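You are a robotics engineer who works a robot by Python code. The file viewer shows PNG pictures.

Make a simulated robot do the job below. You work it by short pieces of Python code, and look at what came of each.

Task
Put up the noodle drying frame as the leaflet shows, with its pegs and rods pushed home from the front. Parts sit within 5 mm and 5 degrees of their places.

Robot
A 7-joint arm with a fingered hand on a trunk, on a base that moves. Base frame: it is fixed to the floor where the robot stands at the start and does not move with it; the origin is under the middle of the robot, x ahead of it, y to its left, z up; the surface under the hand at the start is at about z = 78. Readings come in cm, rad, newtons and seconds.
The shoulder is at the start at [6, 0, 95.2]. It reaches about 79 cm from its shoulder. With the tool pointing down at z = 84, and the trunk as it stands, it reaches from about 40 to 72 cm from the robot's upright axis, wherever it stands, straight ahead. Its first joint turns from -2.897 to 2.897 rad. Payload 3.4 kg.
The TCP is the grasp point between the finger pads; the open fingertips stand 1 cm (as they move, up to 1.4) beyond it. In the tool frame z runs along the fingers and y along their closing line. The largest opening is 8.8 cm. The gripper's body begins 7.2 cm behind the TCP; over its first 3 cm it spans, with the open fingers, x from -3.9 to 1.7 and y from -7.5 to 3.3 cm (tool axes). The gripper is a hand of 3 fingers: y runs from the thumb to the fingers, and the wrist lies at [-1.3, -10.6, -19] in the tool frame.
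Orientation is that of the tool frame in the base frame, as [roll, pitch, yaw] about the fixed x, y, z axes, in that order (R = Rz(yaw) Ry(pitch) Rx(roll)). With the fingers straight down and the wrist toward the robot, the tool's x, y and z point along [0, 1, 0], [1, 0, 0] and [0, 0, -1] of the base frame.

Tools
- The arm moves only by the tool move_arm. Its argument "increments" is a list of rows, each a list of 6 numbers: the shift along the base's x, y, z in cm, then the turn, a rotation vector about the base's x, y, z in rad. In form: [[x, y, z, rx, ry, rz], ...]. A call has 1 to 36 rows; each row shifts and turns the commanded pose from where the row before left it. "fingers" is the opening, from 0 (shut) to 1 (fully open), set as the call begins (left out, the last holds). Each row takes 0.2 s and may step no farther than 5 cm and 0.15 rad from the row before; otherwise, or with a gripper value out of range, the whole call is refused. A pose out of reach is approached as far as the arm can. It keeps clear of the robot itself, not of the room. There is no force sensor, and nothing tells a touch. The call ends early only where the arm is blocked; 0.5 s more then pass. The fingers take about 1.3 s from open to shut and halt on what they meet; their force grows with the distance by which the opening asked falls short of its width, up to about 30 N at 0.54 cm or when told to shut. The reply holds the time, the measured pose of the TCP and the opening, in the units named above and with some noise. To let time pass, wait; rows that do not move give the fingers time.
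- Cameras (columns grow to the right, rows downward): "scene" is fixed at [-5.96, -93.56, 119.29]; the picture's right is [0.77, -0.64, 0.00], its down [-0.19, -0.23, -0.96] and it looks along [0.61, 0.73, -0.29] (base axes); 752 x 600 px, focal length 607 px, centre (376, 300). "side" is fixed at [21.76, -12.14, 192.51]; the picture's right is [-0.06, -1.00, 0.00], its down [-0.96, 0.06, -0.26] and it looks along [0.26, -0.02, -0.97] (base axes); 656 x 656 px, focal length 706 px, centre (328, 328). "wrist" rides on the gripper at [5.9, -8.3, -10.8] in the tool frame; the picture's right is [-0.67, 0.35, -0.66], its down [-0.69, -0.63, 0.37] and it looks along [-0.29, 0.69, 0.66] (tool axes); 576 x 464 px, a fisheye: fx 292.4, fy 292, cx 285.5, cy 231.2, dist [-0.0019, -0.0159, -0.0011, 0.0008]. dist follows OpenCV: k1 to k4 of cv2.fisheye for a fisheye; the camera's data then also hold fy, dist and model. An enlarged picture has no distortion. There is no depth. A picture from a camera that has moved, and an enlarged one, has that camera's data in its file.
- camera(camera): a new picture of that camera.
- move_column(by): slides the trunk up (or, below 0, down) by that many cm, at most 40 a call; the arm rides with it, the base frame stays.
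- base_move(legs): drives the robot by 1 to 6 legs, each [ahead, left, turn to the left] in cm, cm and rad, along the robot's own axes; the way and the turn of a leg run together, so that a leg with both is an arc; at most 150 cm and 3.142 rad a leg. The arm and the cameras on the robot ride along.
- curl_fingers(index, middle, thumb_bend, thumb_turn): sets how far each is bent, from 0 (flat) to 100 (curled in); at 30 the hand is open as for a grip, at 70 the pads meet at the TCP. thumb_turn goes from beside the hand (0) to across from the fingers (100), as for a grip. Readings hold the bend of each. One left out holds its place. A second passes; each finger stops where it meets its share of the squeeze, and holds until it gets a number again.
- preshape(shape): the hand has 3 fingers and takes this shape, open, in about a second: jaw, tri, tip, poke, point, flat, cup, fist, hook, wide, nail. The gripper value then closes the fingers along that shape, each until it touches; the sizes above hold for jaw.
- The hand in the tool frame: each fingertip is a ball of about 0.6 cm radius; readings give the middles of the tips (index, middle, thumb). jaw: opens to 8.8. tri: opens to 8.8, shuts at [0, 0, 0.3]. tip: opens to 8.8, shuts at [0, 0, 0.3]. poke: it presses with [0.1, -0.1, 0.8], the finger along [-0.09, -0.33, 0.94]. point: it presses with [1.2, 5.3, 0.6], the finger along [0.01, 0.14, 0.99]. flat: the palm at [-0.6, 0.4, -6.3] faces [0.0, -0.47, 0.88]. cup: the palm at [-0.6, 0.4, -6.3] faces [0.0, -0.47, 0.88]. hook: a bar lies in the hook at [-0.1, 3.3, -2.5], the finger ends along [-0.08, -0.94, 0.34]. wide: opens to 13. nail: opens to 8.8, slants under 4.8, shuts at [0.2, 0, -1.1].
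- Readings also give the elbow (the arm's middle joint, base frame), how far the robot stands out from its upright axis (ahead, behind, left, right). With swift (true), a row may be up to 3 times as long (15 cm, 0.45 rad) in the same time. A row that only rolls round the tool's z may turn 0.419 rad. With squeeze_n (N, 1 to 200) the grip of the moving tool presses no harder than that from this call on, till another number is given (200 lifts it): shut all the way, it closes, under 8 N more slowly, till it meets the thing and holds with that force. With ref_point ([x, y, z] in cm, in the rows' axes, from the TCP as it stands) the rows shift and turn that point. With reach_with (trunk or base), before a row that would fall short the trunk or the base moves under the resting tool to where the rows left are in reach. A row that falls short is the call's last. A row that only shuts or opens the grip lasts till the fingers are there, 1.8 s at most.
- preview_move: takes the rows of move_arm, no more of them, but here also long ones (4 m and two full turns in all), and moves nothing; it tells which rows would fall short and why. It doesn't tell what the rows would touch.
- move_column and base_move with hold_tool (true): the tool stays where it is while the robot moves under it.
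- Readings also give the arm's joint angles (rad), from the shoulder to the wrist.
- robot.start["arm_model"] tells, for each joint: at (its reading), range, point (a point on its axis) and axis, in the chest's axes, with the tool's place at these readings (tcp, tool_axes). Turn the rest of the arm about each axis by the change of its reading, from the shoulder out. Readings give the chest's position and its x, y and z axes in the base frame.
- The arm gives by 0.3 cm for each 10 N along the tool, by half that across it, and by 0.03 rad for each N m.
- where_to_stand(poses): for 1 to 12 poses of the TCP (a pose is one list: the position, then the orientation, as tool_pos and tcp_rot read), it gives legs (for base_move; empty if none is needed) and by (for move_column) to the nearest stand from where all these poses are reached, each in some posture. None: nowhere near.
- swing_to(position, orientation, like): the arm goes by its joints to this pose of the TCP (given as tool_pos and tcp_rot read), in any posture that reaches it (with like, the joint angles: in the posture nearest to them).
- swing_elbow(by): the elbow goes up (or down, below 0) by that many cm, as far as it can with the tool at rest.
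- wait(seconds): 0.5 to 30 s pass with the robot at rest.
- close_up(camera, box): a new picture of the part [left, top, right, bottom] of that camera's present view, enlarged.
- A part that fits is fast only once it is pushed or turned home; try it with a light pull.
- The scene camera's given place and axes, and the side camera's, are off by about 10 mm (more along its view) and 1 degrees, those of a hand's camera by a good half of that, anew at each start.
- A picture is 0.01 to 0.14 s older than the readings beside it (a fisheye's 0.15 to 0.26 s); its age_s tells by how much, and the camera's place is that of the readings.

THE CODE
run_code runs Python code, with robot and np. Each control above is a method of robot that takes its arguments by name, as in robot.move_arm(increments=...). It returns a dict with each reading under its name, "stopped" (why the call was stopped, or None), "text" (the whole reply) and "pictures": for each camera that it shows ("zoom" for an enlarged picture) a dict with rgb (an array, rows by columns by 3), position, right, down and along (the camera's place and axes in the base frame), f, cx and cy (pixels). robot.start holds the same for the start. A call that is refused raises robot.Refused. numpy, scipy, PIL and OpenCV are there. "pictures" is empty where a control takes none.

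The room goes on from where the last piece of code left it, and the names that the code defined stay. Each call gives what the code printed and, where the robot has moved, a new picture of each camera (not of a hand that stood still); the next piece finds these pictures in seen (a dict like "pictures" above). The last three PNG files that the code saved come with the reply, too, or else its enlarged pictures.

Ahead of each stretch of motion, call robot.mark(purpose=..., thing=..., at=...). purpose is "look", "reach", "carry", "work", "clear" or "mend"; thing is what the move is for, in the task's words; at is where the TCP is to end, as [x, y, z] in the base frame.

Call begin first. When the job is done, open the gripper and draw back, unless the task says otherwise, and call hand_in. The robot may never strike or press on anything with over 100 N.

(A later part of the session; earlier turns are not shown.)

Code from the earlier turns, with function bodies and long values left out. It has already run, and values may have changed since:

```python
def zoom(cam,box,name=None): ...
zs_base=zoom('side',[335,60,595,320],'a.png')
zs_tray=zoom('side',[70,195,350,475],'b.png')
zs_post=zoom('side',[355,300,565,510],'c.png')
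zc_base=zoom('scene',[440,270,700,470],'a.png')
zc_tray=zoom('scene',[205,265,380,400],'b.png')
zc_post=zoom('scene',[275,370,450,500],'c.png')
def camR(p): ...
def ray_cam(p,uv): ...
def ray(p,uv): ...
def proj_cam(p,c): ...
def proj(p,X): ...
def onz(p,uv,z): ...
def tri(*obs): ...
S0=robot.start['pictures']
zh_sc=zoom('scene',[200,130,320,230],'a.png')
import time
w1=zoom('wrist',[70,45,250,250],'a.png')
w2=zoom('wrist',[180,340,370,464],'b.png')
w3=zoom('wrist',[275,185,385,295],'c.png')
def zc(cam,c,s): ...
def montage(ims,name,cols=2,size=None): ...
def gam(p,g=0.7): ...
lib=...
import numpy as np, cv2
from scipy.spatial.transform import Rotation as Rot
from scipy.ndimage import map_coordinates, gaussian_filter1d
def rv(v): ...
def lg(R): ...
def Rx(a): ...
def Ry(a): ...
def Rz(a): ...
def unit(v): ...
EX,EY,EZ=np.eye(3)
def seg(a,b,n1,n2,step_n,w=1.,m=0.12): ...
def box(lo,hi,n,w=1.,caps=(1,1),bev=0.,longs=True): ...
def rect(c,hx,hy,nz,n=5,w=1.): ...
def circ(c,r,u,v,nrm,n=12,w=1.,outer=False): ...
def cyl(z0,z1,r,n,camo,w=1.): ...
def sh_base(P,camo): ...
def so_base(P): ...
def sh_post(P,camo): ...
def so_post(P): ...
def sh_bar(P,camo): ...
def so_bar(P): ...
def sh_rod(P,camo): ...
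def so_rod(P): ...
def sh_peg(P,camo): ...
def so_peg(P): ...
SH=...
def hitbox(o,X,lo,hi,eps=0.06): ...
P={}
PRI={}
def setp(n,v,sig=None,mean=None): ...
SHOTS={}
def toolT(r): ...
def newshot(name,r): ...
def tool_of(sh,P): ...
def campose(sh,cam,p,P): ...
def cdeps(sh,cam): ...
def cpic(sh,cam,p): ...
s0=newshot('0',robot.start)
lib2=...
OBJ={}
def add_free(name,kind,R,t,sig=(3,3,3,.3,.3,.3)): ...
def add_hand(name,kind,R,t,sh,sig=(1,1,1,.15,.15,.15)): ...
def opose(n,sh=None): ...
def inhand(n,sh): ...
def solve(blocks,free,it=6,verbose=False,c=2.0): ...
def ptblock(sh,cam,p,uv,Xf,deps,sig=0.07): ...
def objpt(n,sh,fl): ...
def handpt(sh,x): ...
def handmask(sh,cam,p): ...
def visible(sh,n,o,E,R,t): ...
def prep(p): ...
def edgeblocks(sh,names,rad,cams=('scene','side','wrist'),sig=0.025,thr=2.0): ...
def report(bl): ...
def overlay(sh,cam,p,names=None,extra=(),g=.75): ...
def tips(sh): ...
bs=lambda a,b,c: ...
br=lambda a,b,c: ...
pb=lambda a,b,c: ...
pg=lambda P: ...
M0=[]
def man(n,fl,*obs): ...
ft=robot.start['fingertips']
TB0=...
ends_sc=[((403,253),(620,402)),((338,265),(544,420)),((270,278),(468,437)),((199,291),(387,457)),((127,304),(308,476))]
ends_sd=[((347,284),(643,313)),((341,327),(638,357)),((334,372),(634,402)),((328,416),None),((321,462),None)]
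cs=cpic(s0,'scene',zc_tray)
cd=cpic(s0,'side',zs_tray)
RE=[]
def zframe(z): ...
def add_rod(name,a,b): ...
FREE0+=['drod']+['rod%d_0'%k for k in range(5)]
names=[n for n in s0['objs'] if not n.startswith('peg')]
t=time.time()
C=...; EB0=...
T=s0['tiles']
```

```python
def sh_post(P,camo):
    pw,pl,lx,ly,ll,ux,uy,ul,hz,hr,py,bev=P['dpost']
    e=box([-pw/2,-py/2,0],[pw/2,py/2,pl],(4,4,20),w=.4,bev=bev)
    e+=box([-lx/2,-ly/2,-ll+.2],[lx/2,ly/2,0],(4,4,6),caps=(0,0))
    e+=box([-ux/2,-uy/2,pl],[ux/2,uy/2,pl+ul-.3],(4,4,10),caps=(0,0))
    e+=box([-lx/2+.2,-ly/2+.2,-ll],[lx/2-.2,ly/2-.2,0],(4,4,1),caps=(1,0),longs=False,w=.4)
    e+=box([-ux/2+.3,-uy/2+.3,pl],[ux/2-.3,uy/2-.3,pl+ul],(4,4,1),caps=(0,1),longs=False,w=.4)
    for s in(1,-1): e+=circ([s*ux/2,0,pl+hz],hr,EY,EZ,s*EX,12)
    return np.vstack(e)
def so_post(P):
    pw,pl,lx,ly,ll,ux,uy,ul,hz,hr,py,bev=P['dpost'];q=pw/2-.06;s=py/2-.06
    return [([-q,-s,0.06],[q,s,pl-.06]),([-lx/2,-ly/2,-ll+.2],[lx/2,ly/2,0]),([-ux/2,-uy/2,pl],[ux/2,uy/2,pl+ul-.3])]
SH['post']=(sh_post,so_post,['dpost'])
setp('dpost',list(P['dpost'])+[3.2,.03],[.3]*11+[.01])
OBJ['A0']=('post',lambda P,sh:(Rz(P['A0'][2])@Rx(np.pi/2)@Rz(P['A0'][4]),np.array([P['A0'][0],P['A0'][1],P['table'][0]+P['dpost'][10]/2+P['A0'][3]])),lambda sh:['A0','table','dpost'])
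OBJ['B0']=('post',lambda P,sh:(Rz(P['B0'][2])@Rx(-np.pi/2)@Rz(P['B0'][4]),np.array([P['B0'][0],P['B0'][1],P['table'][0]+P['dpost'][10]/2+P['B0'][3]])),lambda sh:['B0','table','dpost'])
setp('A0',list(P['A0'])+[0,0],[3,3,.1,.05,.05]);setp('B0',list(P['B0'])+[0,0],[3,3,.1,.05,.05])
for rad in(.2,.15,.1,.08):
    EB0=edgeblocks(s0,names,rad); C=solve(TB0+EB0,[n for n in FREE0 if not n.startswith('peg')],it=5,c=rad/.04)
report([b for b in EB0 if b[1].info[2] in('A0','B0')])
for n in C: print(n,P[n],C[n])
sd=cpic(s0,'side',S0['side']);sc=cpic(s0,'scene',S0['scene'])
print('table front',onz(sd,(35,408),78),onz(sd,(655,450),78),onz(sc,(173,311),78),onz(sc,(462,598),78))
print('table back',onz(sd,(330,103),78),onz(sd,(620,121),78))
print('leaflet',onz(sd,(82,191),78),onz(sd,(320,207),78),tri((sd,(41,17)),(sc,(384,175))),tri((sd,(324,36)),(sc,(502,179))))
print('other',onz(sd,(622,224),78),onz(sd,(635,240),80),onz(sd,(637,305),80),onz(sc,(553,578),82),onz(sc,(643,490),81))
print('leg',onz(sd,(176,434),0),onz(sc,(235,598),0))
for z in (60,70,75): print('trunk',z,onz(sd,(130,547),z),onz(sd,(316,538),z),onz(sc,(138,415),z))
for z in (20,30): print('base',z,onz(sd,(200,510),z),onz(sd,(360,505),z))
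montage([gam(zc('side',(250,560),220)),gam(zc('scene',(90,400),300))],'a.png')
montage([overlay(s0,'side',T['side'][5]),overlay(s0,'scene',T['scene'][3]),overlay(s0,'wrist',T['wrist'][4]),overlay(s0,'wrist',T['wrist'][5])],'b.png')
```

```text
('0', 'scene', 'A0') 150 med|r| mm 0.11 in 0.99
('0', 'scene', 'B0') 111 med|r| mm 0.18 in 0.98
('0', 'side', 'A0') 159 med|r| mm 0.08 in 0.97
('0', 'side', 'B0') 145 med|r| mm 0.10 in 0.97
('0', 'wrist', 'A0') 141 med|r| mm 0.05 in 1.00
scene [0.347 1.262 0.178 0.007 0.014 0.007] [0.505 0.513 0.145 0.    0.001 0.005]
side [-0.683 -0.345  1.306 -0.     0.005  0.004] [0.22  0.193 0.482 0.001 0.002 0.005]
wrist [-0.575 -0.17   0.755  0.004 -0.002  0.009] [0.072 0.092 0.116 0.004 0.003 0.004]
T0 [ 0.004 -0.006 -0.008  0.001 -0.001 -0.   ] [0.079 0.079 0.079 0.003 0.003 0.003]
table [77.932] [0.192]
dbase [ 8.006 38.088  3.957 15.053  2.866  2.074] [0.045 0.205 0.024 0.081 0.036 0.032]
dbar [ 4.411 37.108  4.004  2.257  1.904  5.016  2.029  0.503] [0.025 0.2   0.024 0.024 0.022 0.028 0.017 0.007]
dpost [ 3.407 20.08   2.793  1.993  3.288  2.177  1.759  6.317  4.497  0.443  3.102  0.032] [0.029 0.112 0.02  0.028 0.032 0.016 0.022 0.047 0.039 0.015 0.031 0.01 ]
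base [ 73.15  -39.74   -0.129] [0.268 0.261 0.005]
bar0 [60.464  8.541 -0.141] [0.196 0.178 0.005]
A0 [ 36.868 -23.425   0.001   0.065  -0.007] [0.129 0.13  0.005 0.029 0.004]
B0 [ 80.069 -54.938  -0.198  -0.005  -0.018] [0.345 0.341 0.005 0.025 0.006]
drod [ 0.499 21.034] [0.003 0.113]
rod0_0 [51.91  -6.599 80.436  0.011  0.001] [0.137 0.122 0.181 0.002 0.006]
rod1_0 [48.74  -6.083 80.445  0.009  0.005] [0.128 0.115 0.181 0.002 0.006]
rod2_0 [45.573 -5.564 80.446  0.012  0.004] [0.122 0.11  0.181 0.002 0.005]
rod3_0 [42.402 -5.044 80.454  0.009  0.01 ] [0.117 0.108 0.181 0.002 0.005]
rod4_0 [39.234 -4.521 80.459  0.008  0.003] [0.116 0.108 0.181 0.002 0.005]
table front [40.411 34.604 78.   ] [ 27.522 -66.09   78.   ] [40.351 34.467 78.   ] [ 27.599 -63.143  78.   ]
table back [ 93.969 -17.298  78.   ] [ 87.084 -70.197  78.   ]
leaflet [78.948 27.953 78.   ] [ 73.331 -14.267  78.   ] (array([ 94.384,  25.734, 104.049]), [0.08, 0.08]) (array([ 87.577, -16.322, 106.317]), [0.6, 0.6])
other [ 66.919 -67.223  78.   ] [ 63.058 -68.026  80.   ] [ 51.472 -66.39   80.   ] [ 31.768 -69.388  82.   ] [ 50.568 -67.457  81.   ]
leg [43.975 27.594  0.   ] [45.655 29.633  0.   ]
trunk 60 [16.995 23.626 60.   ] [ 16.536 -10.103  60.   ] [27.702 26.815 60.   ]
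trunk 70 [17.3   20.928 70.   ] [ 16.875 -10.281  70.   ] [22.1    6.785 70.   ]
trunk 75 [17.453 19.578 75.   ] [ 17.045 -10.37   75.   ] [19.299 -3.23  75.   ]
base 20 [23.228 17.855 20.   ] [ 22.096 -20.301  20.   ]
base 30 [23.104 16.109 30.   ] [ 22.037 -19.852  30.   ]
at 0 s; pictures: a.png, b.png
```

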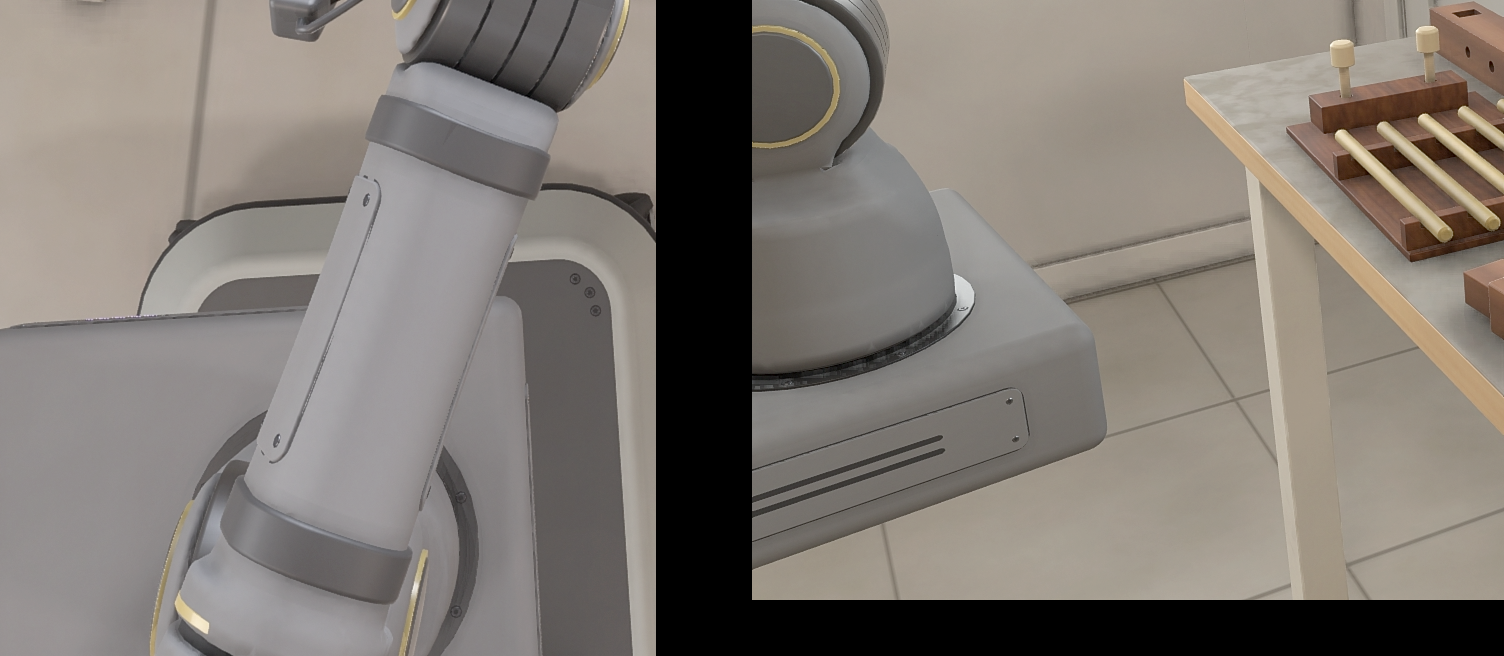

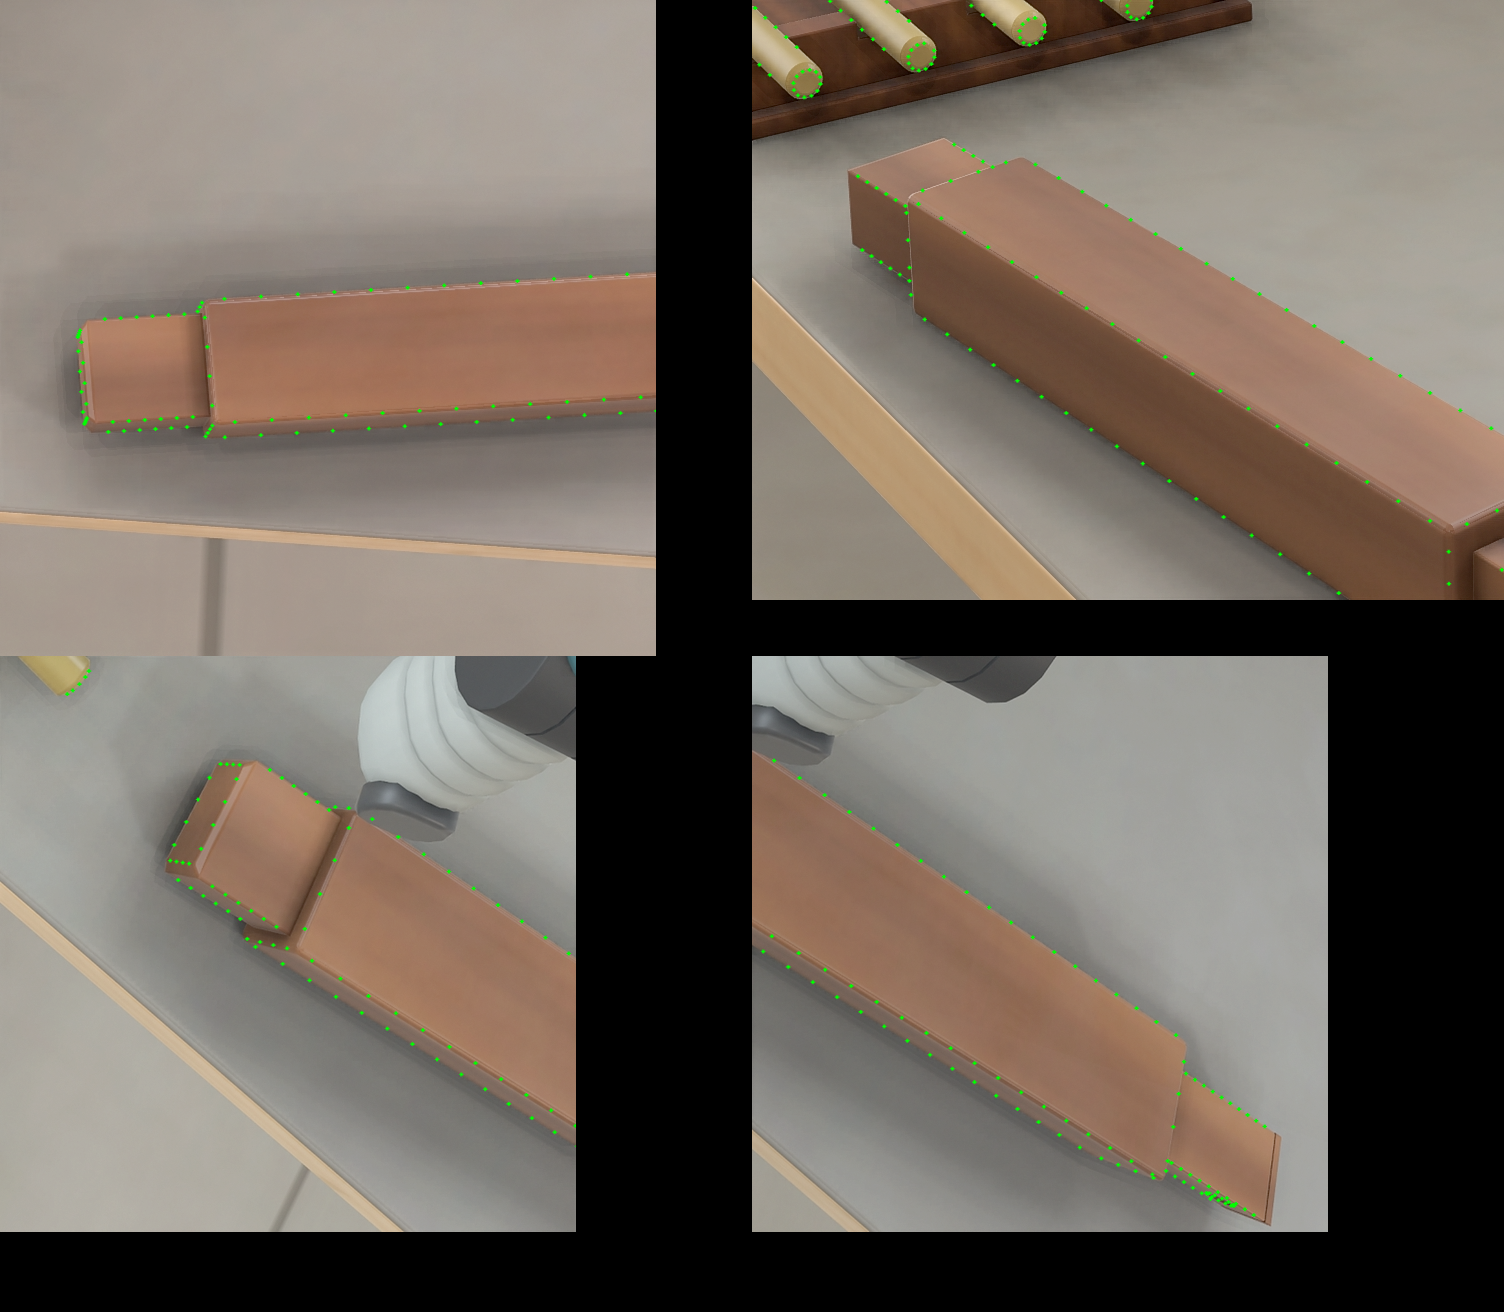

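```python
AM=robot.start['arm_model']
AX=unit(np.array(AM['axis']));AP=np.array(AM['point']);Q0=np.array(AM['at']);QR=np.array(AM['range'])
RT0=np.array(AM['tool_axes']).T;u_,s_,v_=np.linalg.svd(RT0);RT0=u_@v_;PT0=np.array(AM['tcp'])
def fk(q):
    R=np.eye(3);t=np.zeros(3);ax=[];pt=[]
    for i in range(7):
        ax.append(R@AX[i]);pt.append(R@AP[i]+t);Ri=rv(AX[i]*(q[i]-Q0[i]));t=R@(AP[i]-Ri@AP[i])+t;R=R@Ri
    return R@RT0,R@PT0+t,np.array(ax),np.array(pt)
QM=QR.mean(1);QH=(QR[:,1]-QR[:,0])/2
def ik(R,t,q,it=60,null=0.05,qn=None):
    q=np.array(q,float)
    for i in range(it):
        Rc,tc,ax,pt=fk(q);e=np.r_[(t-tc)/30,lg(R@Rc.T)]
        J=np.vstack([np.cross(ax,tc-pt).T/30,ax.T]);Jp=J.T@np.linalg.inv(J@J.T+2e-4*np.eye(6))
        x=(q-QM)/QH;g=-(x**5)*2 if qn is None else (qn-q)
        dq=Jp@e+(np.eye(7)-Jp@J)@g*null*(i<it-8);dq*=min(1,.3/np.abs(dq).max())
        q=np.clip(q+dq,QR[:,0],QR[:,1])
        if null==0 and np.abs(e).max()<1e-5: break
    Rc,tc,ax,pt=fk(q);return q,np.linalg.norm(t-tc)+30*np.linalg.norm(lg(R@Rc.T))
def Fr(): return opose('base')[0],opose('base')[1]*[1,1,0]
RF,tF=Fr()
def W(u,v,z): RF,tF=Fr();return RF@np.array([u,v,z],float)+tF
def toF(X): RF,tF=Fr();return (np.array(X,float)-tF)@RF
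RDOWN=np.array([[0,1,0],[1,0,0],[0,0,-1.]]).T
for q4 in(0.035,0.3,0.6,1,2,2.56):
    q=Q0.copy();q[3]=q4;print(q4,np.linalg.norm(fk(q)[3][5]-AP[1]))
for n in OBJ: print(n,toF(opose(n)[1]),toF(opose(n)[1]+opose(n)[0]@[0,0,10.5]) if n in('A0','B0') else '')
print('robot',toF([0,0,0]))
# leaflet plane
zl=zoom('side',[220,115,330,205]);cl=cpic(s0,'side',zl)
a=onz(sd,(82,191),78.2);b=onz(sd,(320,207),78.2);c=tri((sd,(41,17)),(sc,(384,175)))[0]
ex=unit(b-a);ey=unit((c-a)-((c-a)@ex)*ex);nn=np.cross(ex,ey)
def lf(uv):
    o,d=ray(cl,uv);X=o+d*((a-o)@nn)/(d@nn);return np.array([(X-a)@ex,(X-a)@ey])
pts={'baseBL':(80,262),'baseFL':(84,342),'baseBR':(519,293),'baseFR':(518,372),'barBL':(87,281),'barFL':(89,325),'rod1 tip':(193,502),'rod3 tip':(304,509),'rod5 tip':(415,517),'peg tip':(126,284),'head front':(129,329),'head end':(130,345)}
L={k:lf(v) for k,v in pts.items()};s=38/np.linalg.norm(L['baseBL']-L['baseBR']);o=(L['baseBL']+L['baseFR'])/2
for k,v in L.items(): print(k,(v-o)*s)
montage([gam(zc('side',(243,157),30)),gam(zc('scene',(600,200),250))],'a.png')
```

```text
0.035 57.22077343467879
0.3 57.49604395788355
0.6 56.60092599391043
1 53.45381038505667
2 36.85824728089282
2.56 23.429548937501657
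base [ 0.     0.    81.889] 
bar0 [-18.795  46.247  77.932] 
A0 [-38.081  11.509  79.548] [-36.719   1.098  79.548]
B0 [  8.817 -14.181  79.478] [ 9.541 -3.706 79.478]
peg1_0 [-27.687  48.407  83.305] 
peg2_0 [-34.691  48.581  83.34 ] 
rod0_0 [-25.328  30.131  80.436] 
rod1_0 [-28.539  30.235  80.445] 
rod2_0 [-31.747  30.342  80.446] 
rod3_0 [-34.958  30.45   80.454] 
rod4_0 [-38.167  30.561  80.459] 
robot [-77.657  29.995   0.   ]
baseBL [-19.023   3.99 ]
baseFL [-19.109  -3.866]
baseBR [18.976  3.79 ]
baseFR [19.023 -3.99 ]
barBL [-18.515   2.185]
barFL [-18.575  -2.138]
rod1 tip [-10.1   -19.593]
rod3 tip [ -0.052 -19.548]
rod5 tip [  9.984 -19.609]
peg tip [-15.124   2.143]
head front [-15.073  -2.273]
head end [-15.061  -3.861]
at 0 s; pictures: a.png
```

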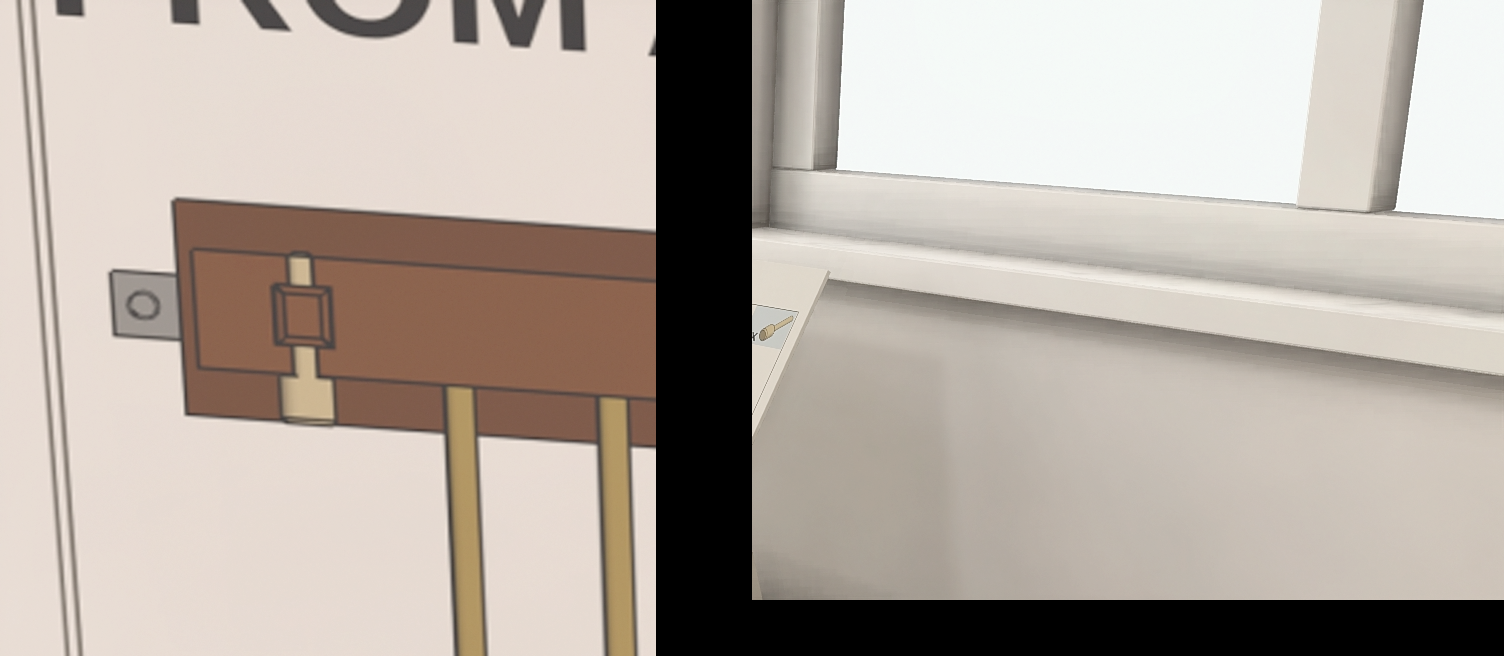

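```python
D=np.radians
def chestF(u,v,dz=0,h=0):
    RF,tF=Fr();return RF@Rz(h),W(u,v,95.23+dz)
def ikw(R,t,ch,q=Q0,**k): return ik(ch[0].T@R,ch[0].T@(t-ch[1]),q,**k)
def marg(q): return np.min(np.minimum(q-QR[:,0],QR[:,1]-q)[[0,1,2,4,5,6]])
def info(name,R,t,ch,q=Q0):
    q,e=ikw(R,t,ch,q,it=80);w=t+R@[-1.3,-10.6,-19];sh=ch[1]+ch[0]@[6.06,0,0];el=ch[0]@fk(q)[3][3]+ch[1]
    print('%-10s e %.2f d %.1f marg %.2f'%(name,e,np.linalg.norm(w-sh),marg(q)),q.round(2),'wrist',toF(w).round(0),'elb',toF(el).round(0));return q
def poses(aA=40,aB=22,bB=12,bbar=15,lr=30,g=35):
    RF,tF=Fr();o={}
    RA,tA=opose('A0');RB,tB=opose('B0')
    o['A pick']=(Rz(P['A0'][2])@Rx(D(aA))@RDOWN,tA+RA@[0,0,10])
    o['A place']=(RF@Rx(D(aA-90))@RDOWN,W(0,-15,92))
    o['B pick']=(Rz(P['B0'][2])@Ry(-D(bB))@Rx(-D(aB))@RDOWN,tB+RB@[0,0,10])
    o['B place']=(RF@Rx(D(90))@Ry(-D(bB))@Rx(-D(aB))@RDOWN,W(0,15,92))
    o['bar pick']=(RF@Ry(-D(bbar))@RDOWN,W(-18.8,46.2,80.3))
    o['bar place']=(RF@Ry(-D(bbar))@RDOWN,W(0,0,111.5))
    Rr=lambda l:Ry(-D(l))@Rz(-np.pi/2)@RDOWN
    for k,u in((0,-25.3),(4,-38.2)): o['rod pick%d'%k]=(RF@Rz(np.pi/2)@Rr(lr),W(u,30.3,80.5))
    for v in(-10,10): o['rod pl%d'%v]=(RF@Rr(lr),W(-9,v,104))
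    for v in(-15,15): o['peg pl%d'%v]=(RF@Rr(90-g),W(-3.2,v,106.5))
    for yaw in(0,45,90,135,180): o['peg pick%d'%yaw]=(RF@Rz(D(yaw))@Ry(D(90))@Rr(90-g),W(-34.7,48.6,84.2))
    return o
ch0=(np.eye(3),np.array([0,0,95.23]))
info('A pick',*poses()['A pick'],ch0)
for st in[(-63,8,0),(-63,16,0),(-63,16,10),(-72,16,10)]:
    print(st);ch=chestF(*st)
    for k,(R,t) in poses().items(): info(k,R,t,ch)
```

```text
0.59  0.07  1.66  1.76  0.82 -0.9 ] wrist [-14.  -1.  98.] elb [-40.   4. 115.]
bar pick   e 0.00 d 43.5 marg 0.39 [ 1.31 -1.07  1.97  1.67  0.27  0.41  0.99] wrist [-34.  45.  96.] elb [-60.  31. 107.]
bar place  e 0.00 d 53.4 marg 1.14 [ 0.17  0.38 -0.07  1.01  0.27  0.87 -0.3 ] wrist [-15.  -1. 127.] elb [-44.   6. 118.]
rod pick0  e 0.00 d 24.1 marg 1.55 [-1.25  0.08 -0.74  2.53 -0.35 -0.28  1.09] wrist [-36.  20.  96.] elb [-53.  12. 121.]
rod pick4  e 53.57 d 14.3 marg 0.00 [-0.96 -1.47  0.1   2.57 -0.29  0.68  1.33] wrist [-49.  20.  96.] elb [-72. -13. 101.]
rod pl-10  e 0.00 d 45.3 marg 1.04 [ 0.66  0.15  0.51  1.57 -0.79  0.97  1.89] wrist [-20.   1. 120.] elb [-50.   5. 121.]
rod pl10   e 0.00 d 46.4 marg 0.81 [ 1.76 -0.66  1.59  1.51  0.01  1.1   1.75] wrist [-20.  21. 120.] elb [-50.  23. 116.]
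peg pl-15  e 0.00 d 44.7 marg 0.71 [ 0.38  0.2   0.07  1.61 -0.98  0.47  2.29] wrist [-20.  -4. 116.] elb [-49.   5. 120.]
peg pl15   e 0.00 d 46.4 marg 0.53 [ 1.73 -0.93  1.48  1.51  0.2   0.81  2.02] wrist [-20.  26. 116.] elb [-50.  28. 111.]
peg pick0  e 17.38 d 60.6 marg 0.05 [ 1.94 -1.25  2.34  0.52  0.71  1.96  2.17] wrist [-25.  59. 101.] elb [-45.  31. 101.]
peg pick45 e 10.65 d 59.4 marg 0.00 [ 1.77 -1.39  1.99  0.33  0.54  2.01  1.41] wrist [-35.  63. 101.] elb [-49.  33.  99.]
peg pick90 e 0.00 d 52.0 marg 0.28 [ 1.24 -1.19  1.97  1.12  0.18  1.45  0.82] wrist [-45.  58. 101.] elb [-62.  32. 104.]
peg pick135 e 0.00 d 41.1 marg 0.52 [ 0.82 -0.95  1.86  1.79  0.15  0.62  0.29] wrist [-49.  48. 101.] elb [-69.  26. 110.]
peg pick180 e 0.00 d 32.9 marg 0.35 [ 1.1  -0.3   2.22  2.17  0.14 -0.05 -0.67] wrist [-45.  38. 101.] elb [-59.  18. 120.]
(-63, 16, 0)
A pick     e 0.00 d 31.1 marg 0.62 [ 0.59  0.44 -0.64  2.25  1.04  1.38 -1.82] wrist [-46. -13.  93.] elb [-47.   7. 118.]
A place    e 0.00 d 50.5 marg 1.34 [ 0.11  0.72 -0.39  1.25 -0.61  0.32 -0.09] wrist [-11.  -1. 105.] elb [-38.  13. 113.]
B pick     e 0.00 d 54.4 marg 0.95 [ 0.08  1.11 -0.37  0.9   0.14  0.25 -0.23] wrist [-4.  3. 95.] elb [-32.  13. 104.]
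B place    e 0.00 d 46.0 marg 1.03 [ 0.36  0.67 -0.01  1.54  1.63  0.98 -0.81] wrist [-14.  -1.  98.] elb [-39.   9. 114.]
bar pick   e 0.00 d 36.9 marg 0.54 [ 1.24 -0.93  1.93  1.99  0.31  0.2   0.83] wrist [-34.  45.  96.] elb [-61.  37. 110.]
bar place  e 0.00 d 55.3 marg 1.01 [ 0.28  0.53 -0.21  0.8   0.51  1.   -0.51] wrist [-15.  -1. 127.] elb [-42.  11. 116.]
rod pick0  e 6.23 d 21.4 marg 0.63 [-0.61 -0.04 -0.43  2.57  2.24  0.36 -1.81] wrist [-36.  20.  96.] elb [-54.  16. 121.]
rod pick4  e 45.14 d 9.0 marg 0.00 [-0.43 -1.47 -0.01  2.57  0.15  0.76  0.54] wrist [-49.  20.  96.] elb [-80.   5. 101.]
rod pl-10  e 0.00 d 47.3 marg 1.16 [ 0.53  0.23  0.16  1.46 -0.63  0.85  1.64] wrist [-20.   1. 120.] elb [-49.  12. 120.]
rod pl10   e 0.00 d 44.9 marg 0.78 [ 0.71  0.18  0.93  1.59 -0.95  1.23  2.19] wrist [-20.  21. 120.] elb [-50.  14. 121.]
peg pl-15  e 0.00 d 47.6 marg 1.51 [ 0.02  0.37 -0.62  1.44 -0.07  0.32  1.49] wrist [-20.  -4. 116.] elb [-45.  14. 118.]
peg pl15   e 0.00 d 44.0 marg 0.66 [ 1.79 -0.81  1.48  1.64  0.16  0.63  1.92] wrist [-20.  26. 116.] elb [-50.  33. 113.]
peg pick0  e 8.14 d 54.1 marg 0.00 [ 1.89 -1.07  2.42  0.92  0.43  2.01  2.  ] wrist [-25.  59. 101.] elb [-47.  38. 105.]
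peg pick45 e 0.00 d 52.1 marg 0.14 [ 1.46 -1.16  2.02  1.12  0.28  1.86  1.25] wrist [-35.  63. 101.] elb [-57.  41. 104.]
peg pick90 e 0.00 d 44.3 marg 0.45 [ 1.   -1.01  1.9   1.63  0.09  1.21  0.81] wrist [-45.  58. 101.] elb [-66.  37. 108.]
peg pick135 e 0.00 d 33.4 marg 0.63 [ 0.59 -0.83  1.69  2.15  0.09  0.46  0.27] wrist [-49.  48. 101.] elb [-71.  30. 112.]
peg pick180 e 0.00 d 25.8 marg 1.41 [-0.51 -0.06  0.55  2.47  0.58 -0.15 -1.32] wrist [-45.  38. 101.] elb [-57.  18. 121.]
(-63, 16, 10)
A pick     e 0.00 d 33.3 marg 0.74 [ 0.78  0.79 -0.41  2.16  1.2   1.27 -2.06] wrist [-46. -13.  93.] elb [-43.   0. 121.]
A place    e 0.00 d 49.5 marg 1.09 [-0.07  0.97 -0.68  1.32 -0.51  0.09  0.09] wrist [-11.  -1. 105.] elb [-34.  15. 118.]
B pick     e 0.00 d 55.4 marg 0.68 [ 0.04  1.38 -0.49  0.79  0.47  0.14 -0.38] wrist [-4.  3. 95.] elb [-31.  13. 107.]
B place    e 0.00 d 46.5 marg 1.05 [ 0.43  0.9   0.09  1.51  1.71  0.95 -1.06] wrist [-14.  -1.  98.] elb [-36.   7. 119.]
bar pick   e 0.00 d 38.1 marg 0.29 [ 1.36 -1.18  2.12  1.94  0.63  0.04  0.73] wrist [-34.  45.  96.] elb [-59.  41. 114.]
bar place  e 0.00 d 50.2 marg 1.33 [ 0.24  0.44 -0.21  1.26  0.66  0.67 -0.75] wrist [-15.  -1. 127.] elb [-43.  12. 127.]
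rod pick0  e 0.36 d 23.1 marg 0.40 [-2.08 -1.07 -2.07  2.57  0.28 -0.62 -0.64] wrist [-36.  20.  96.] elb [-43.  -3. 116.]
rod pick4  e 50.36 d 12.6 marg 0.00 [-2.86 -1.47  0.14  2.57 -0.6   2.01  2.6 ] wrist [-49.  20.  96.] elb [-32.   8. 111.]
rod pl-10  e 0.00 d 42.9 marg 1.06 [ 0.49  0.29  0.12  1.7  -0.85  0.61  1.94] wrist [-20.   1. 120.] elb [-47.  11. 129.]
rod pl10   e 0.00 d 40.3 marg 0.81 [ 1.88 -0.66  1.68  1.83  0.01  0.7   1.75] wrist [-20.  21. 120.] elb [-49.  30. 126.]
peg pl-15  e 0.00 d 44.1 marg 1.52 [-0.13  0.54 -0.81  1.64  1.09  0.06  0.49] wrist [-20.  -4. 116.] elb [-41.  16. 126.]
peg pl15   e 0.00 d 40.2 marg 0.44 [ 1.8  -1.02  1.56  1.84  0.41  0.43  1.88] wrist [-20.  26. 116.] elb [-49.  37. 119.]
peg pick0  e 0.79 d 54.0 marg 0.00 [ 1.82 -1.32  2.27  0.94  0.65  2.01  1.94] wrist [-25.  59. 101.] elb [-48.  40. 110.]
peg pick45 e 0.00 d 52.0 marg 0.15 [ 1.5  -1.31  2.14  1.12  0.36  1.71  1.36] wrist [-35.  63. 101.] elb [-56.  42. 110.]
peg pick90 e 0.00 d 44.3 marg 0.29 [ 1.08 -1.17  2.08  1.63  0.16  1.06  0.94] wrist [-45.  58. 101.] elb [-66.  39. 114.]
peg pick135 e 0.00 d 33.3 marg 0.42 [ 0.76 -1.05  1.98  2.15  0.26  0.26  0.34] wrist [-49.  48. 101.] elb [-72.  34. 117.]
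peg pick180 e 0.00 d 25.7 marg 1.47 [-0.93  0.34  0.13  2.47  0.25 -0.54 -1.03] wrist [-45.  38. 101.] elb [-50.  26. 129.]
(-72, 16, 10)
A pick     e 0.00 d 37.3 marg 0.78 [ 0.63  0.83 -0.34  1.98  1.32  1.23 -1.85] wrist [-46. -13.  93.] elb [-49.   2. 120.]
A place    e 0.71 d 58.0 marg 0.63 [ 0.29  1.43 -0.14  0.26 -0.6   0.61 -0.2 ] wrist [-11.  -1. 105.] elb [-41.   8. 105.]
B pick     e 16.08 d 64.0 marg 0.25 [-0.02  1.81 -1.26  0.33  1.04  0.44 -0.12] wrist [-4.  3. 95.] elb [-41.  13.  98.]
B place    e 0.00 d 54.9 marg 0.82 [ 0.36  1.24  0.11  0.85  1.48  0.88 -0.67] wrist [-14.  -1.  98.] elb [-42.   7. 110.]
bar pick   e 0.00 d 44.1 marg 0.27 [ 1.71 -1.2   2.21  1.64  0.38  0.06  0.81] wrist [-34.  45.  96.] elb [-60.  40. 113.]
bar place  e 0.45 d 57.9 marg 1.02 [ 0.28  1.04 -0.26  0.27  0.57  0.99 -0.42] wrist [-15.  -1. 127.] elb [-43.   8. 116.]
rod pick0  e 0.00 d 31.6 marg 0.48 [-0.6   0.67 -0.48  2.23  2.38  0.71 -1.79] wrist [-36.  20.  96.] elb [-50.  25. 124.]
rod pick4  e 12.79 d 19.7 marg 0.43 [-2.   -1.04 -2.08  2.57  0.19 -0.69 -0.59] wrist [-49.  20.  96.] elb [-54.  -4. 117.]
rod pl-10  e 0.00 d 50.9 marg 1.28 [ 0.17  0.63 -0.23  1.21 -0.52  0.71  1.72] wrist [-20.   1. 120.] elb [-48.  12. 124.]
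rod pl10   e 0.00 d 48.8 marg 0.69 [ 0.18  0.55  0.4   1.36 -1.07  1.11  2.32] wrist [-20.  21. 120.] elb [-50.  14. 126.]
peg pl-15  e 0.00 d 51.9 marg 1.10 [-0.11  0.95 -1.    1.13  0.84  0.32  1.09] wrist [-20.  -4. 116.] elb [-43.  16. 119.]
peg pl15   e 0.00 d 48.7 marg 0.13 [ 0.4   0.8   0.96  1.37 -1.81  1.23  2.88] wrist [-20.  26. 116.] elb [-46.  11. 122.]
peg pick0  e 14.12 d 59.8 marg 0.07 [ 2.15 -1.37  2.32  0.48  0.6   1.94  1.95] wrist [-25.  59. 101.] elb [-50.  36. 108.]
peg pick45 e 0.55 d 56.4 marg 0.00 [ 1.86 -1.47  2.12  0.63  0.36  1.84  1.3 ] wrist [-35.  63. 101.] elb [-56.  40. 106.]
peg pick90 e 0.00 d 47.4 marg 0.24 [ 1.36 -1.23  2.1   1.44  0.14  1.01  0.83] wrist [-45.  58. 101.] elb [-68.  41. 112.]
peg pick135 e 0.00 d 36.5 marg 0.46 [ 1.13 -1.    2.07  2.01  0.21  0.14  0.19] wrist [-49.  48. 101.] elb [-73.  38. 118.]
peg pick180 e 0.00 d 31.1 marg 1.53 [-1.21  0.49 -0.42  2.25 -0.43 -0.48 -0.38] wrist [-45.  38. 101.] elb [-59.  30. 127.]
at 0 s; pictures: none, as the robot has not moved
```

```python
lib3=r'''
CMD={'R':None,'t':None}
LOG=[]
def plan(wps,sm=2.0,start=None):
    # wps: list of (R,t,v cm/row,w rad/row); smoothed in time so that corners flow
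    R,t=start if start is not None else (CMD['R'],CMD['t']);Rs=[R];ts=[t];du=[]
    for w in wps:
        n=max(np.linalg.norm(w[1]-ts[-1])/w[2],np.linalg.norm(lg(w[0]@Rs[-1].T))/(w[3] if len(w)>3 else .13),1e-3);du.append(n);Rs.append(w[0]);ts.append(np.array(w[1],float))
    T=np.r_[0,np.cumsum(du)];N=max(int(np.ceil(T[-1]+sm-1e-6)),1);k=(N-sm)/T[-1];T=T*k
    def at(s):
        s=min(max(s,0),T[-1]);i=min(np.searchsorted(T,s,side='right')-1,len(du)-1);a=(s-T[i])/(T[i+1]-T[i])
        return rv(a*lg(Rs[i+1]@Rs[i].T))@Rs[i],ts[i]+a*(ts[i+1]-ts[i])
    out=[(R,t)]
    for i in range(1,N+1):
        ps=[at(s) for s in np.linspace(i-sm,i,9)]
        out.append((Rot.from_matrix([p[0] for p in ps]).mean().as_matrix(),np.mean([p[1] for p in ps],0)))
    out[-1]=(Rs[-1],ts[-1]);return out
def rows_of(path): return [[float(x) for x in np.r_[b[1]-a[1],lg(b[0]@a[0].T)]] for a,b in zip(path[:-1],path[1:])]
def brief(r):
    R,t=toolT(r);print('t',r['time_s'],'stopped',r['stopped'],'| tcpF',toF(t).round(2),'err',(t-CMD['t']).round(2),lg(R@CMD['R'].T).round(3),'grip',r['grip_width'],'| q',r['joint angles'],'chest',r['chest position'])
def go(wps,sm=2.0,fingers=None,hold=0,**kw):
    global last
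    path=plan(wps,sm);rows=rows_of(path)+[[0.]*6]*hold;path=path+[path[-1]]*hold
    nc=int(np.ceil(len(rows)/36));sz=int(np.ceil(len(rows)/nc))
    for i in range(0,len(rows),sz):
        a=dict(increments=rows[i:i+sz],**kw)
        if fingers is not None and i==0: a['fingers']=float(fingers)
        last=robot.move_arm(**a);CMD['R'],CMD['t']=path[min(i+sz,len(rows))];LOG.append({k:v for k,v in last.items() if k!='pictures'})
        if last['stopped']:
            print(last['text']);brief(last);CMD['R'],CMD['t']=toolT(last);raise RuntimeError('stopped')
    brief(last);return last
def grip(f,n=1,**kw):
    global last
    last=robot.move_arm(increments=[[0.]*6]*n,fingers=float(f),**kw);LOG.append({k:v for k,v in last.items() if k!='pictures'});brief(last);print('tips',last['fingertips'],'bend',last['bend']);return last
def preview(wps,sm=2.0):
    rows=rows_of(plan(wps,sm));print(len(rows),'rows')
    if len(rows)>36:
        p=plan(wps,sm);rows=rows_of(p[::2]+([p[-1]] if len(p)%2==0 else []))
    print(robot.preview_move(increments=rows)['text'])
def mark(p,thing,at): robot.mark(purpose=p,thing=thing,at=[round(float(x),1) for x in at])
FULL={}
def full(cam):
    return robot.camera(camera=cam)['pictures'][cam]
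def shoot(name,objs,pts,cams=('scene','side','wrist'),size={'scene':125,'side':110,'wrist':110},maxn=6):
    # objs: names present; pts: world points to cover with enlarged tiles
    sh=newshot(name,last);sh['objs']={n:() for n in objs};sh['full']={}
    for cam in cams:
        p=full(cam);sh['full'][cam]=p;uv=proj(cpic(sh,cam,p),np.array(pts));H,Wd=p['rgb'].shape[:2];s=size[cam]
        ok=(uv[:,0]>5)&(uv[:,0]<Wd-5)&(uv[:,1]>5)&(uv[:,1]<H-5)
        if cam=='wrist': ok&=np.hypot(uv[:,0]-285,uv[:,1]-231)<290
        uv=uv[ok];hs=np.array([s,s*(.8 if cam=='scene' else 1)])*.36
        while len(uv) and len(sh['tiles'][cam])<maxn:
            g=[0]
            for j in np.argsort(np.linalg.norm(uv-uv[0],axis=1))[1:]:
                if np.all(np.ptp(uv[g+[j]],axis=0)<2*hs): g.append(j)
            sh['tiles'][cam].append(zc(cam,(uv[g].min(0)+uv[g].max(0))/2,s));uv=np.delete(uv,g,0)
    return sh
def wpts(n,loc,sh=None):
    R,t=opose(n,sh);return [R@np.array(x,float)+t for x in loc]
def show(sh,name,cams=('scene','side','wrist'),n=3,extra=(),size=1500,names=None):
    ims=[cv2.resize(overlay(sh,c,p,names=names,extra=extra),(600,int(600*p['rgb'].shape[0]/p['rgb'].shape[1])),interpolation=cv2.INTER_AREA) for c in cams for p in sh['tiles'][c][:n]]
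    montage(ims,name,cols=min(3,len(ims)))
'''
open('lib3.py','w').write(lib3); exec(lib3)
last=robot.start
CMD['R'],CMD['t']=RDOWN.copy(),np.array([39,-10,105.])
RA,tA=opose('A0')
RgA=Rz(P['A0'][2])@Rx(D(40))@RDOWN; tgA=tA+RA@[0,0,10.3]; tgA[2]=80.1
hov=tgA+[0,-1.5,4.5]
wps=[(RgA,hov+[0,0,4],4,.12),(RgA,hov,2.5)]
preview(wps)
mark('reach','near post',tgA)
go(wps,fingers=0.66)
print(last['text'])
```

```text
12 rows
every row is in reach
fingertips at the last pose, as now bent (base frame): [[41.8, -34.8, 84.8], [41.9, -35.8, 83.8], [31.9, -35.3, 84.5]]
t 3.1 stopped None | tcpF [-36.6   -0.28  84.64] err [-0.06 -0.08  0.04] [-0.002 -0.     0.004] grip 5.75 | q [0.895, 0.99, -0.52, 1.07, 1.225, 1.71, -1.246] chest [0.0, -0.09, 95.16]
time_s: 3.1
tool_pos: [36.82, -35.31, 84.64]
tcp_rot: [3.141, -0.696, 1.576]
grip_width: 5.75
shape: jaw
bend: [43.0, 44.0, 45.0, 99.0]
fingertips: [[0.51, 3.6, 0.39], [-0.84, 3.48, 0.33], [0.06, -3.61, 0.23]]
joint angles: [0.895, 0.99, -0.52, 1.07, 1.225, 1.71, -1.246]
elbow: [19.27, -19.38, 107.05]
joints allow a turn about the tool's z of: [2.269, -0.524]
trunk travel left (down, up): [-42.5, 16.5]
robot x, y, heading: [-0.08, 0.26, 0.003]
stands out: [42.8, 24.5, 23.9, 53.7]
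chest position: [0.0, -0.09, 95.16]
chest axes: [[1.0, 0.0, 0.0004], [0.0, 1.0, 0.0003], [-0.0004, -0.0003, 1.0]]
at 3 s; pictures: scene, wrist, side
```

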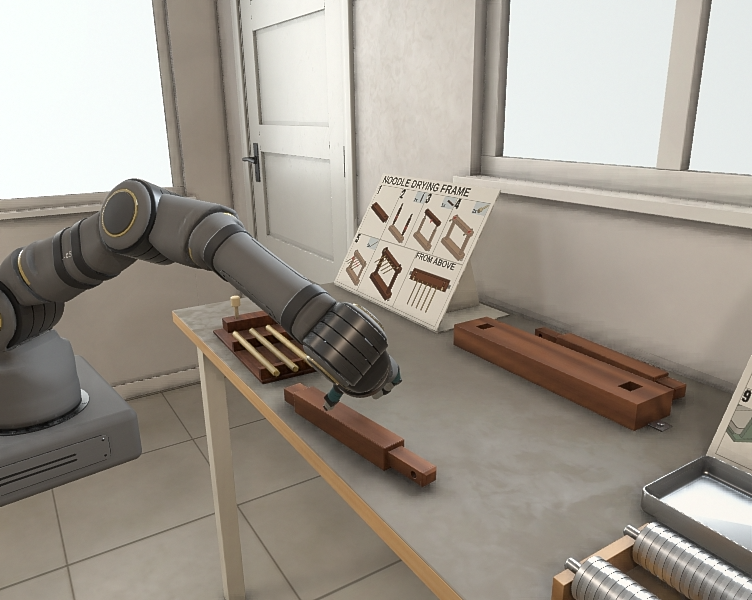

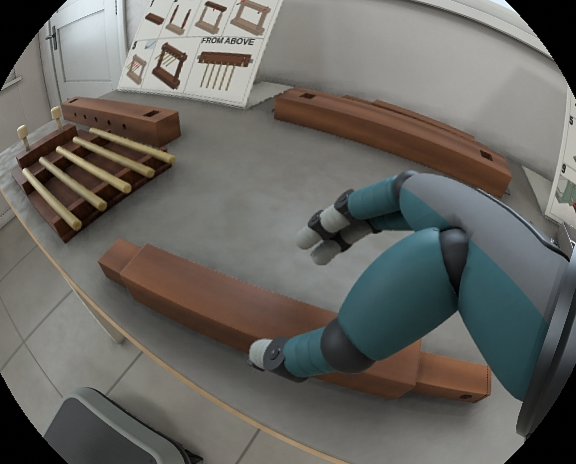

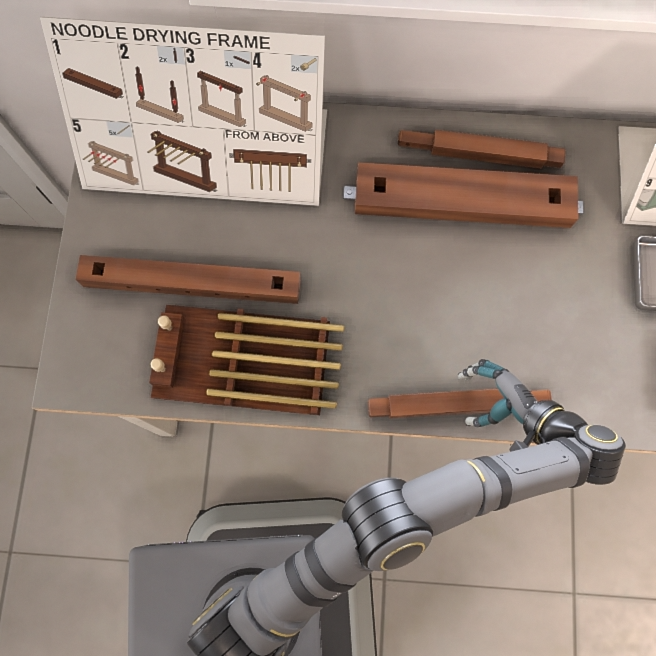

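```python
ALL0=['base','bar0','A0','B0']+['rod%d_0'%k for k in range(5)]
pts=wpts('A0',[[0,0,-2],[0,0,3],[0,0,8],[0,0,20],[0,0,24]])+wpts('base',[[0,16,0],[0,0,0],[0,-16,0]])+wpts('bar0',[[0,16,2],[0,-16,2]])+wpts('rod2_0',[[0,0,9],[0,0,-9]])
s1=shoot('1',ALL0,pts,cams=('wrist',),maxn=10)
zt1=zc('side',(485,395),110)
GLOB=['scene','side','wrist','table','dbase','dbar','dpost','drod']
EB={'0':EB0};XB=list(TB0)
for rad in(.6,.3,.15,.08):
    e=edgeblocks(s1,ALL0,rad); PRI['T1']=(np.zeros(6),np.array([.4]*3+[.02]*3)); solve(e,['T1'],c=rad/.04); print(P['T1'])
PRI['T1']=(np.zeros(6),np.array([.08]*3+[.003]*3))
EB['1']=e
C=solve(XB+sum(EB.values(),[]),GLOB+ALL0+['T0','T1'],it=8)
report(e)
for n in C: print(n,P[n],C[n])
show(s1,'a.png',n=9,extra=tips(s1))
montage([overlay(s1,'side',zt1,extra=tips(s1))],'b.png',cols=1)
```

```text
[-0.243 -0.104  0.028  0.001  0.001  0.   ]
[-0.249 -0.088  0.031  0.     0.001 -0.   ]
[-0.249 -0.076  0.036  0.     0.001 -0.   ]
[-0.249 -0.077  0.038  0.     0.001 -0.   ]
('1', 'wrist', 'base') 154 med|r| mm 0.05 in 1.00
('1', 'wrist', 'bar0') 216 med|r| mm 0.04 in 0.99
('1', 'wrist', 'A0') 119 med|r| mm 0.06 in 1.00
('1', 'wrist', 'B0') 73 med|r| mm 0.17 in 1.00
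('1', 'wrist', 'rod0_0') 58 med|r| mm 0.10 in 0.93
('1', 'wrist', 'rod1_0') 61 med|r| mm 0.07 in 0.98
('1', 'wrist', 'rod2_0') 62 med|r| mm 0.05 in 0.98
('1', 'wrist', 'rod3_0') 65 med|r| mm 0.05 in 0.91
('1', 'wrist', 'rod4_0') 58 med|r| mm 0.03 in 1.00
scene [0.791 1.226 0.174 0.007 0.014 0.011] [0.267 0.269 0.134 0.    0.001 0.003]
side [-0.63  -0.39   1.162 -0.     0.005  0.008] [0.187 0.154 0.33  0.001 0.001 0.003]
wrist [-0.554 -0.162  0.745  0.005 -0.004  0.006] [0.064 0.068 0.105 0.002 0.003 0.003]
table [77.945] [0.099]
dbase [ 7.996 38.033  3.963 15.034  2.854  2.079] [0.027 0.116 0.014 0.046 0.031 0.022]
dbar [ 4.404 37.06   4.004  2.253  1.901  5.01   2.029  0.501] [0.015 0.114 0.014 0.02  0.019 0.017 0.012 0.006]
dpost [ 3.394 20.024  2.792  1.973  3.306  2.171  1.757  6.317  4.507  0.442  3.113  0.033] [0.024 0.067 0.014 0.022 0.025 0.011 0.017 0.032 0.028 0.013 0.026 0.01 ]
drod [ 0.497 21.005] [0.002 0.064]
base [ 73.285 -39.532  -0.125] [0.146 0.141 0.003]
bar0 [60.418  8.637 -0.137] [0.149 0.134 0.003]
A0 [ 36.982 -23.401   0.005   0.072  -0.007] [0.092 0.079 0.003 0.023 0.003]
B0 [ 80.26  -54.668  -0.194  -0.006  -0.026] [0.183 0.18  0.003 0.021 0.004]
rod0_0 [51.932 -6.518 80.46   0.011  0.006] [0.112 0.096 0.096 0.001 0.003]
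rod1_0 [48.764 -6.015 80.468  0.008  0.009] [0.11  0.093 0.096 0.001 0.003]
rod2_0 [45.598 -5.51  80.474  0.012  0.008] [0.108 0.092 0.096 0.001 0.003]
rod3_0 [42.43  -5.007 80.48   0.01   0.014] [0.108 0.091 0.096 0.001 0.003]
rod4_0 [39.263 -4.497 80.486  0.009  0.008] [0.109 0.091 0.096 0.002 0.003]
T0 [ 0.074  0.014 -0.037  0.    -0.002  0.001] [0.068 0.071 0.066 0.002 0.002 0.002]
T1 [-0.074 -0.019  0.029  0.     0.002  0.001] [0.068 0.07  0.066 0.002 0.002 0.002]
at 3 s; pictures: a.png, b.png
```

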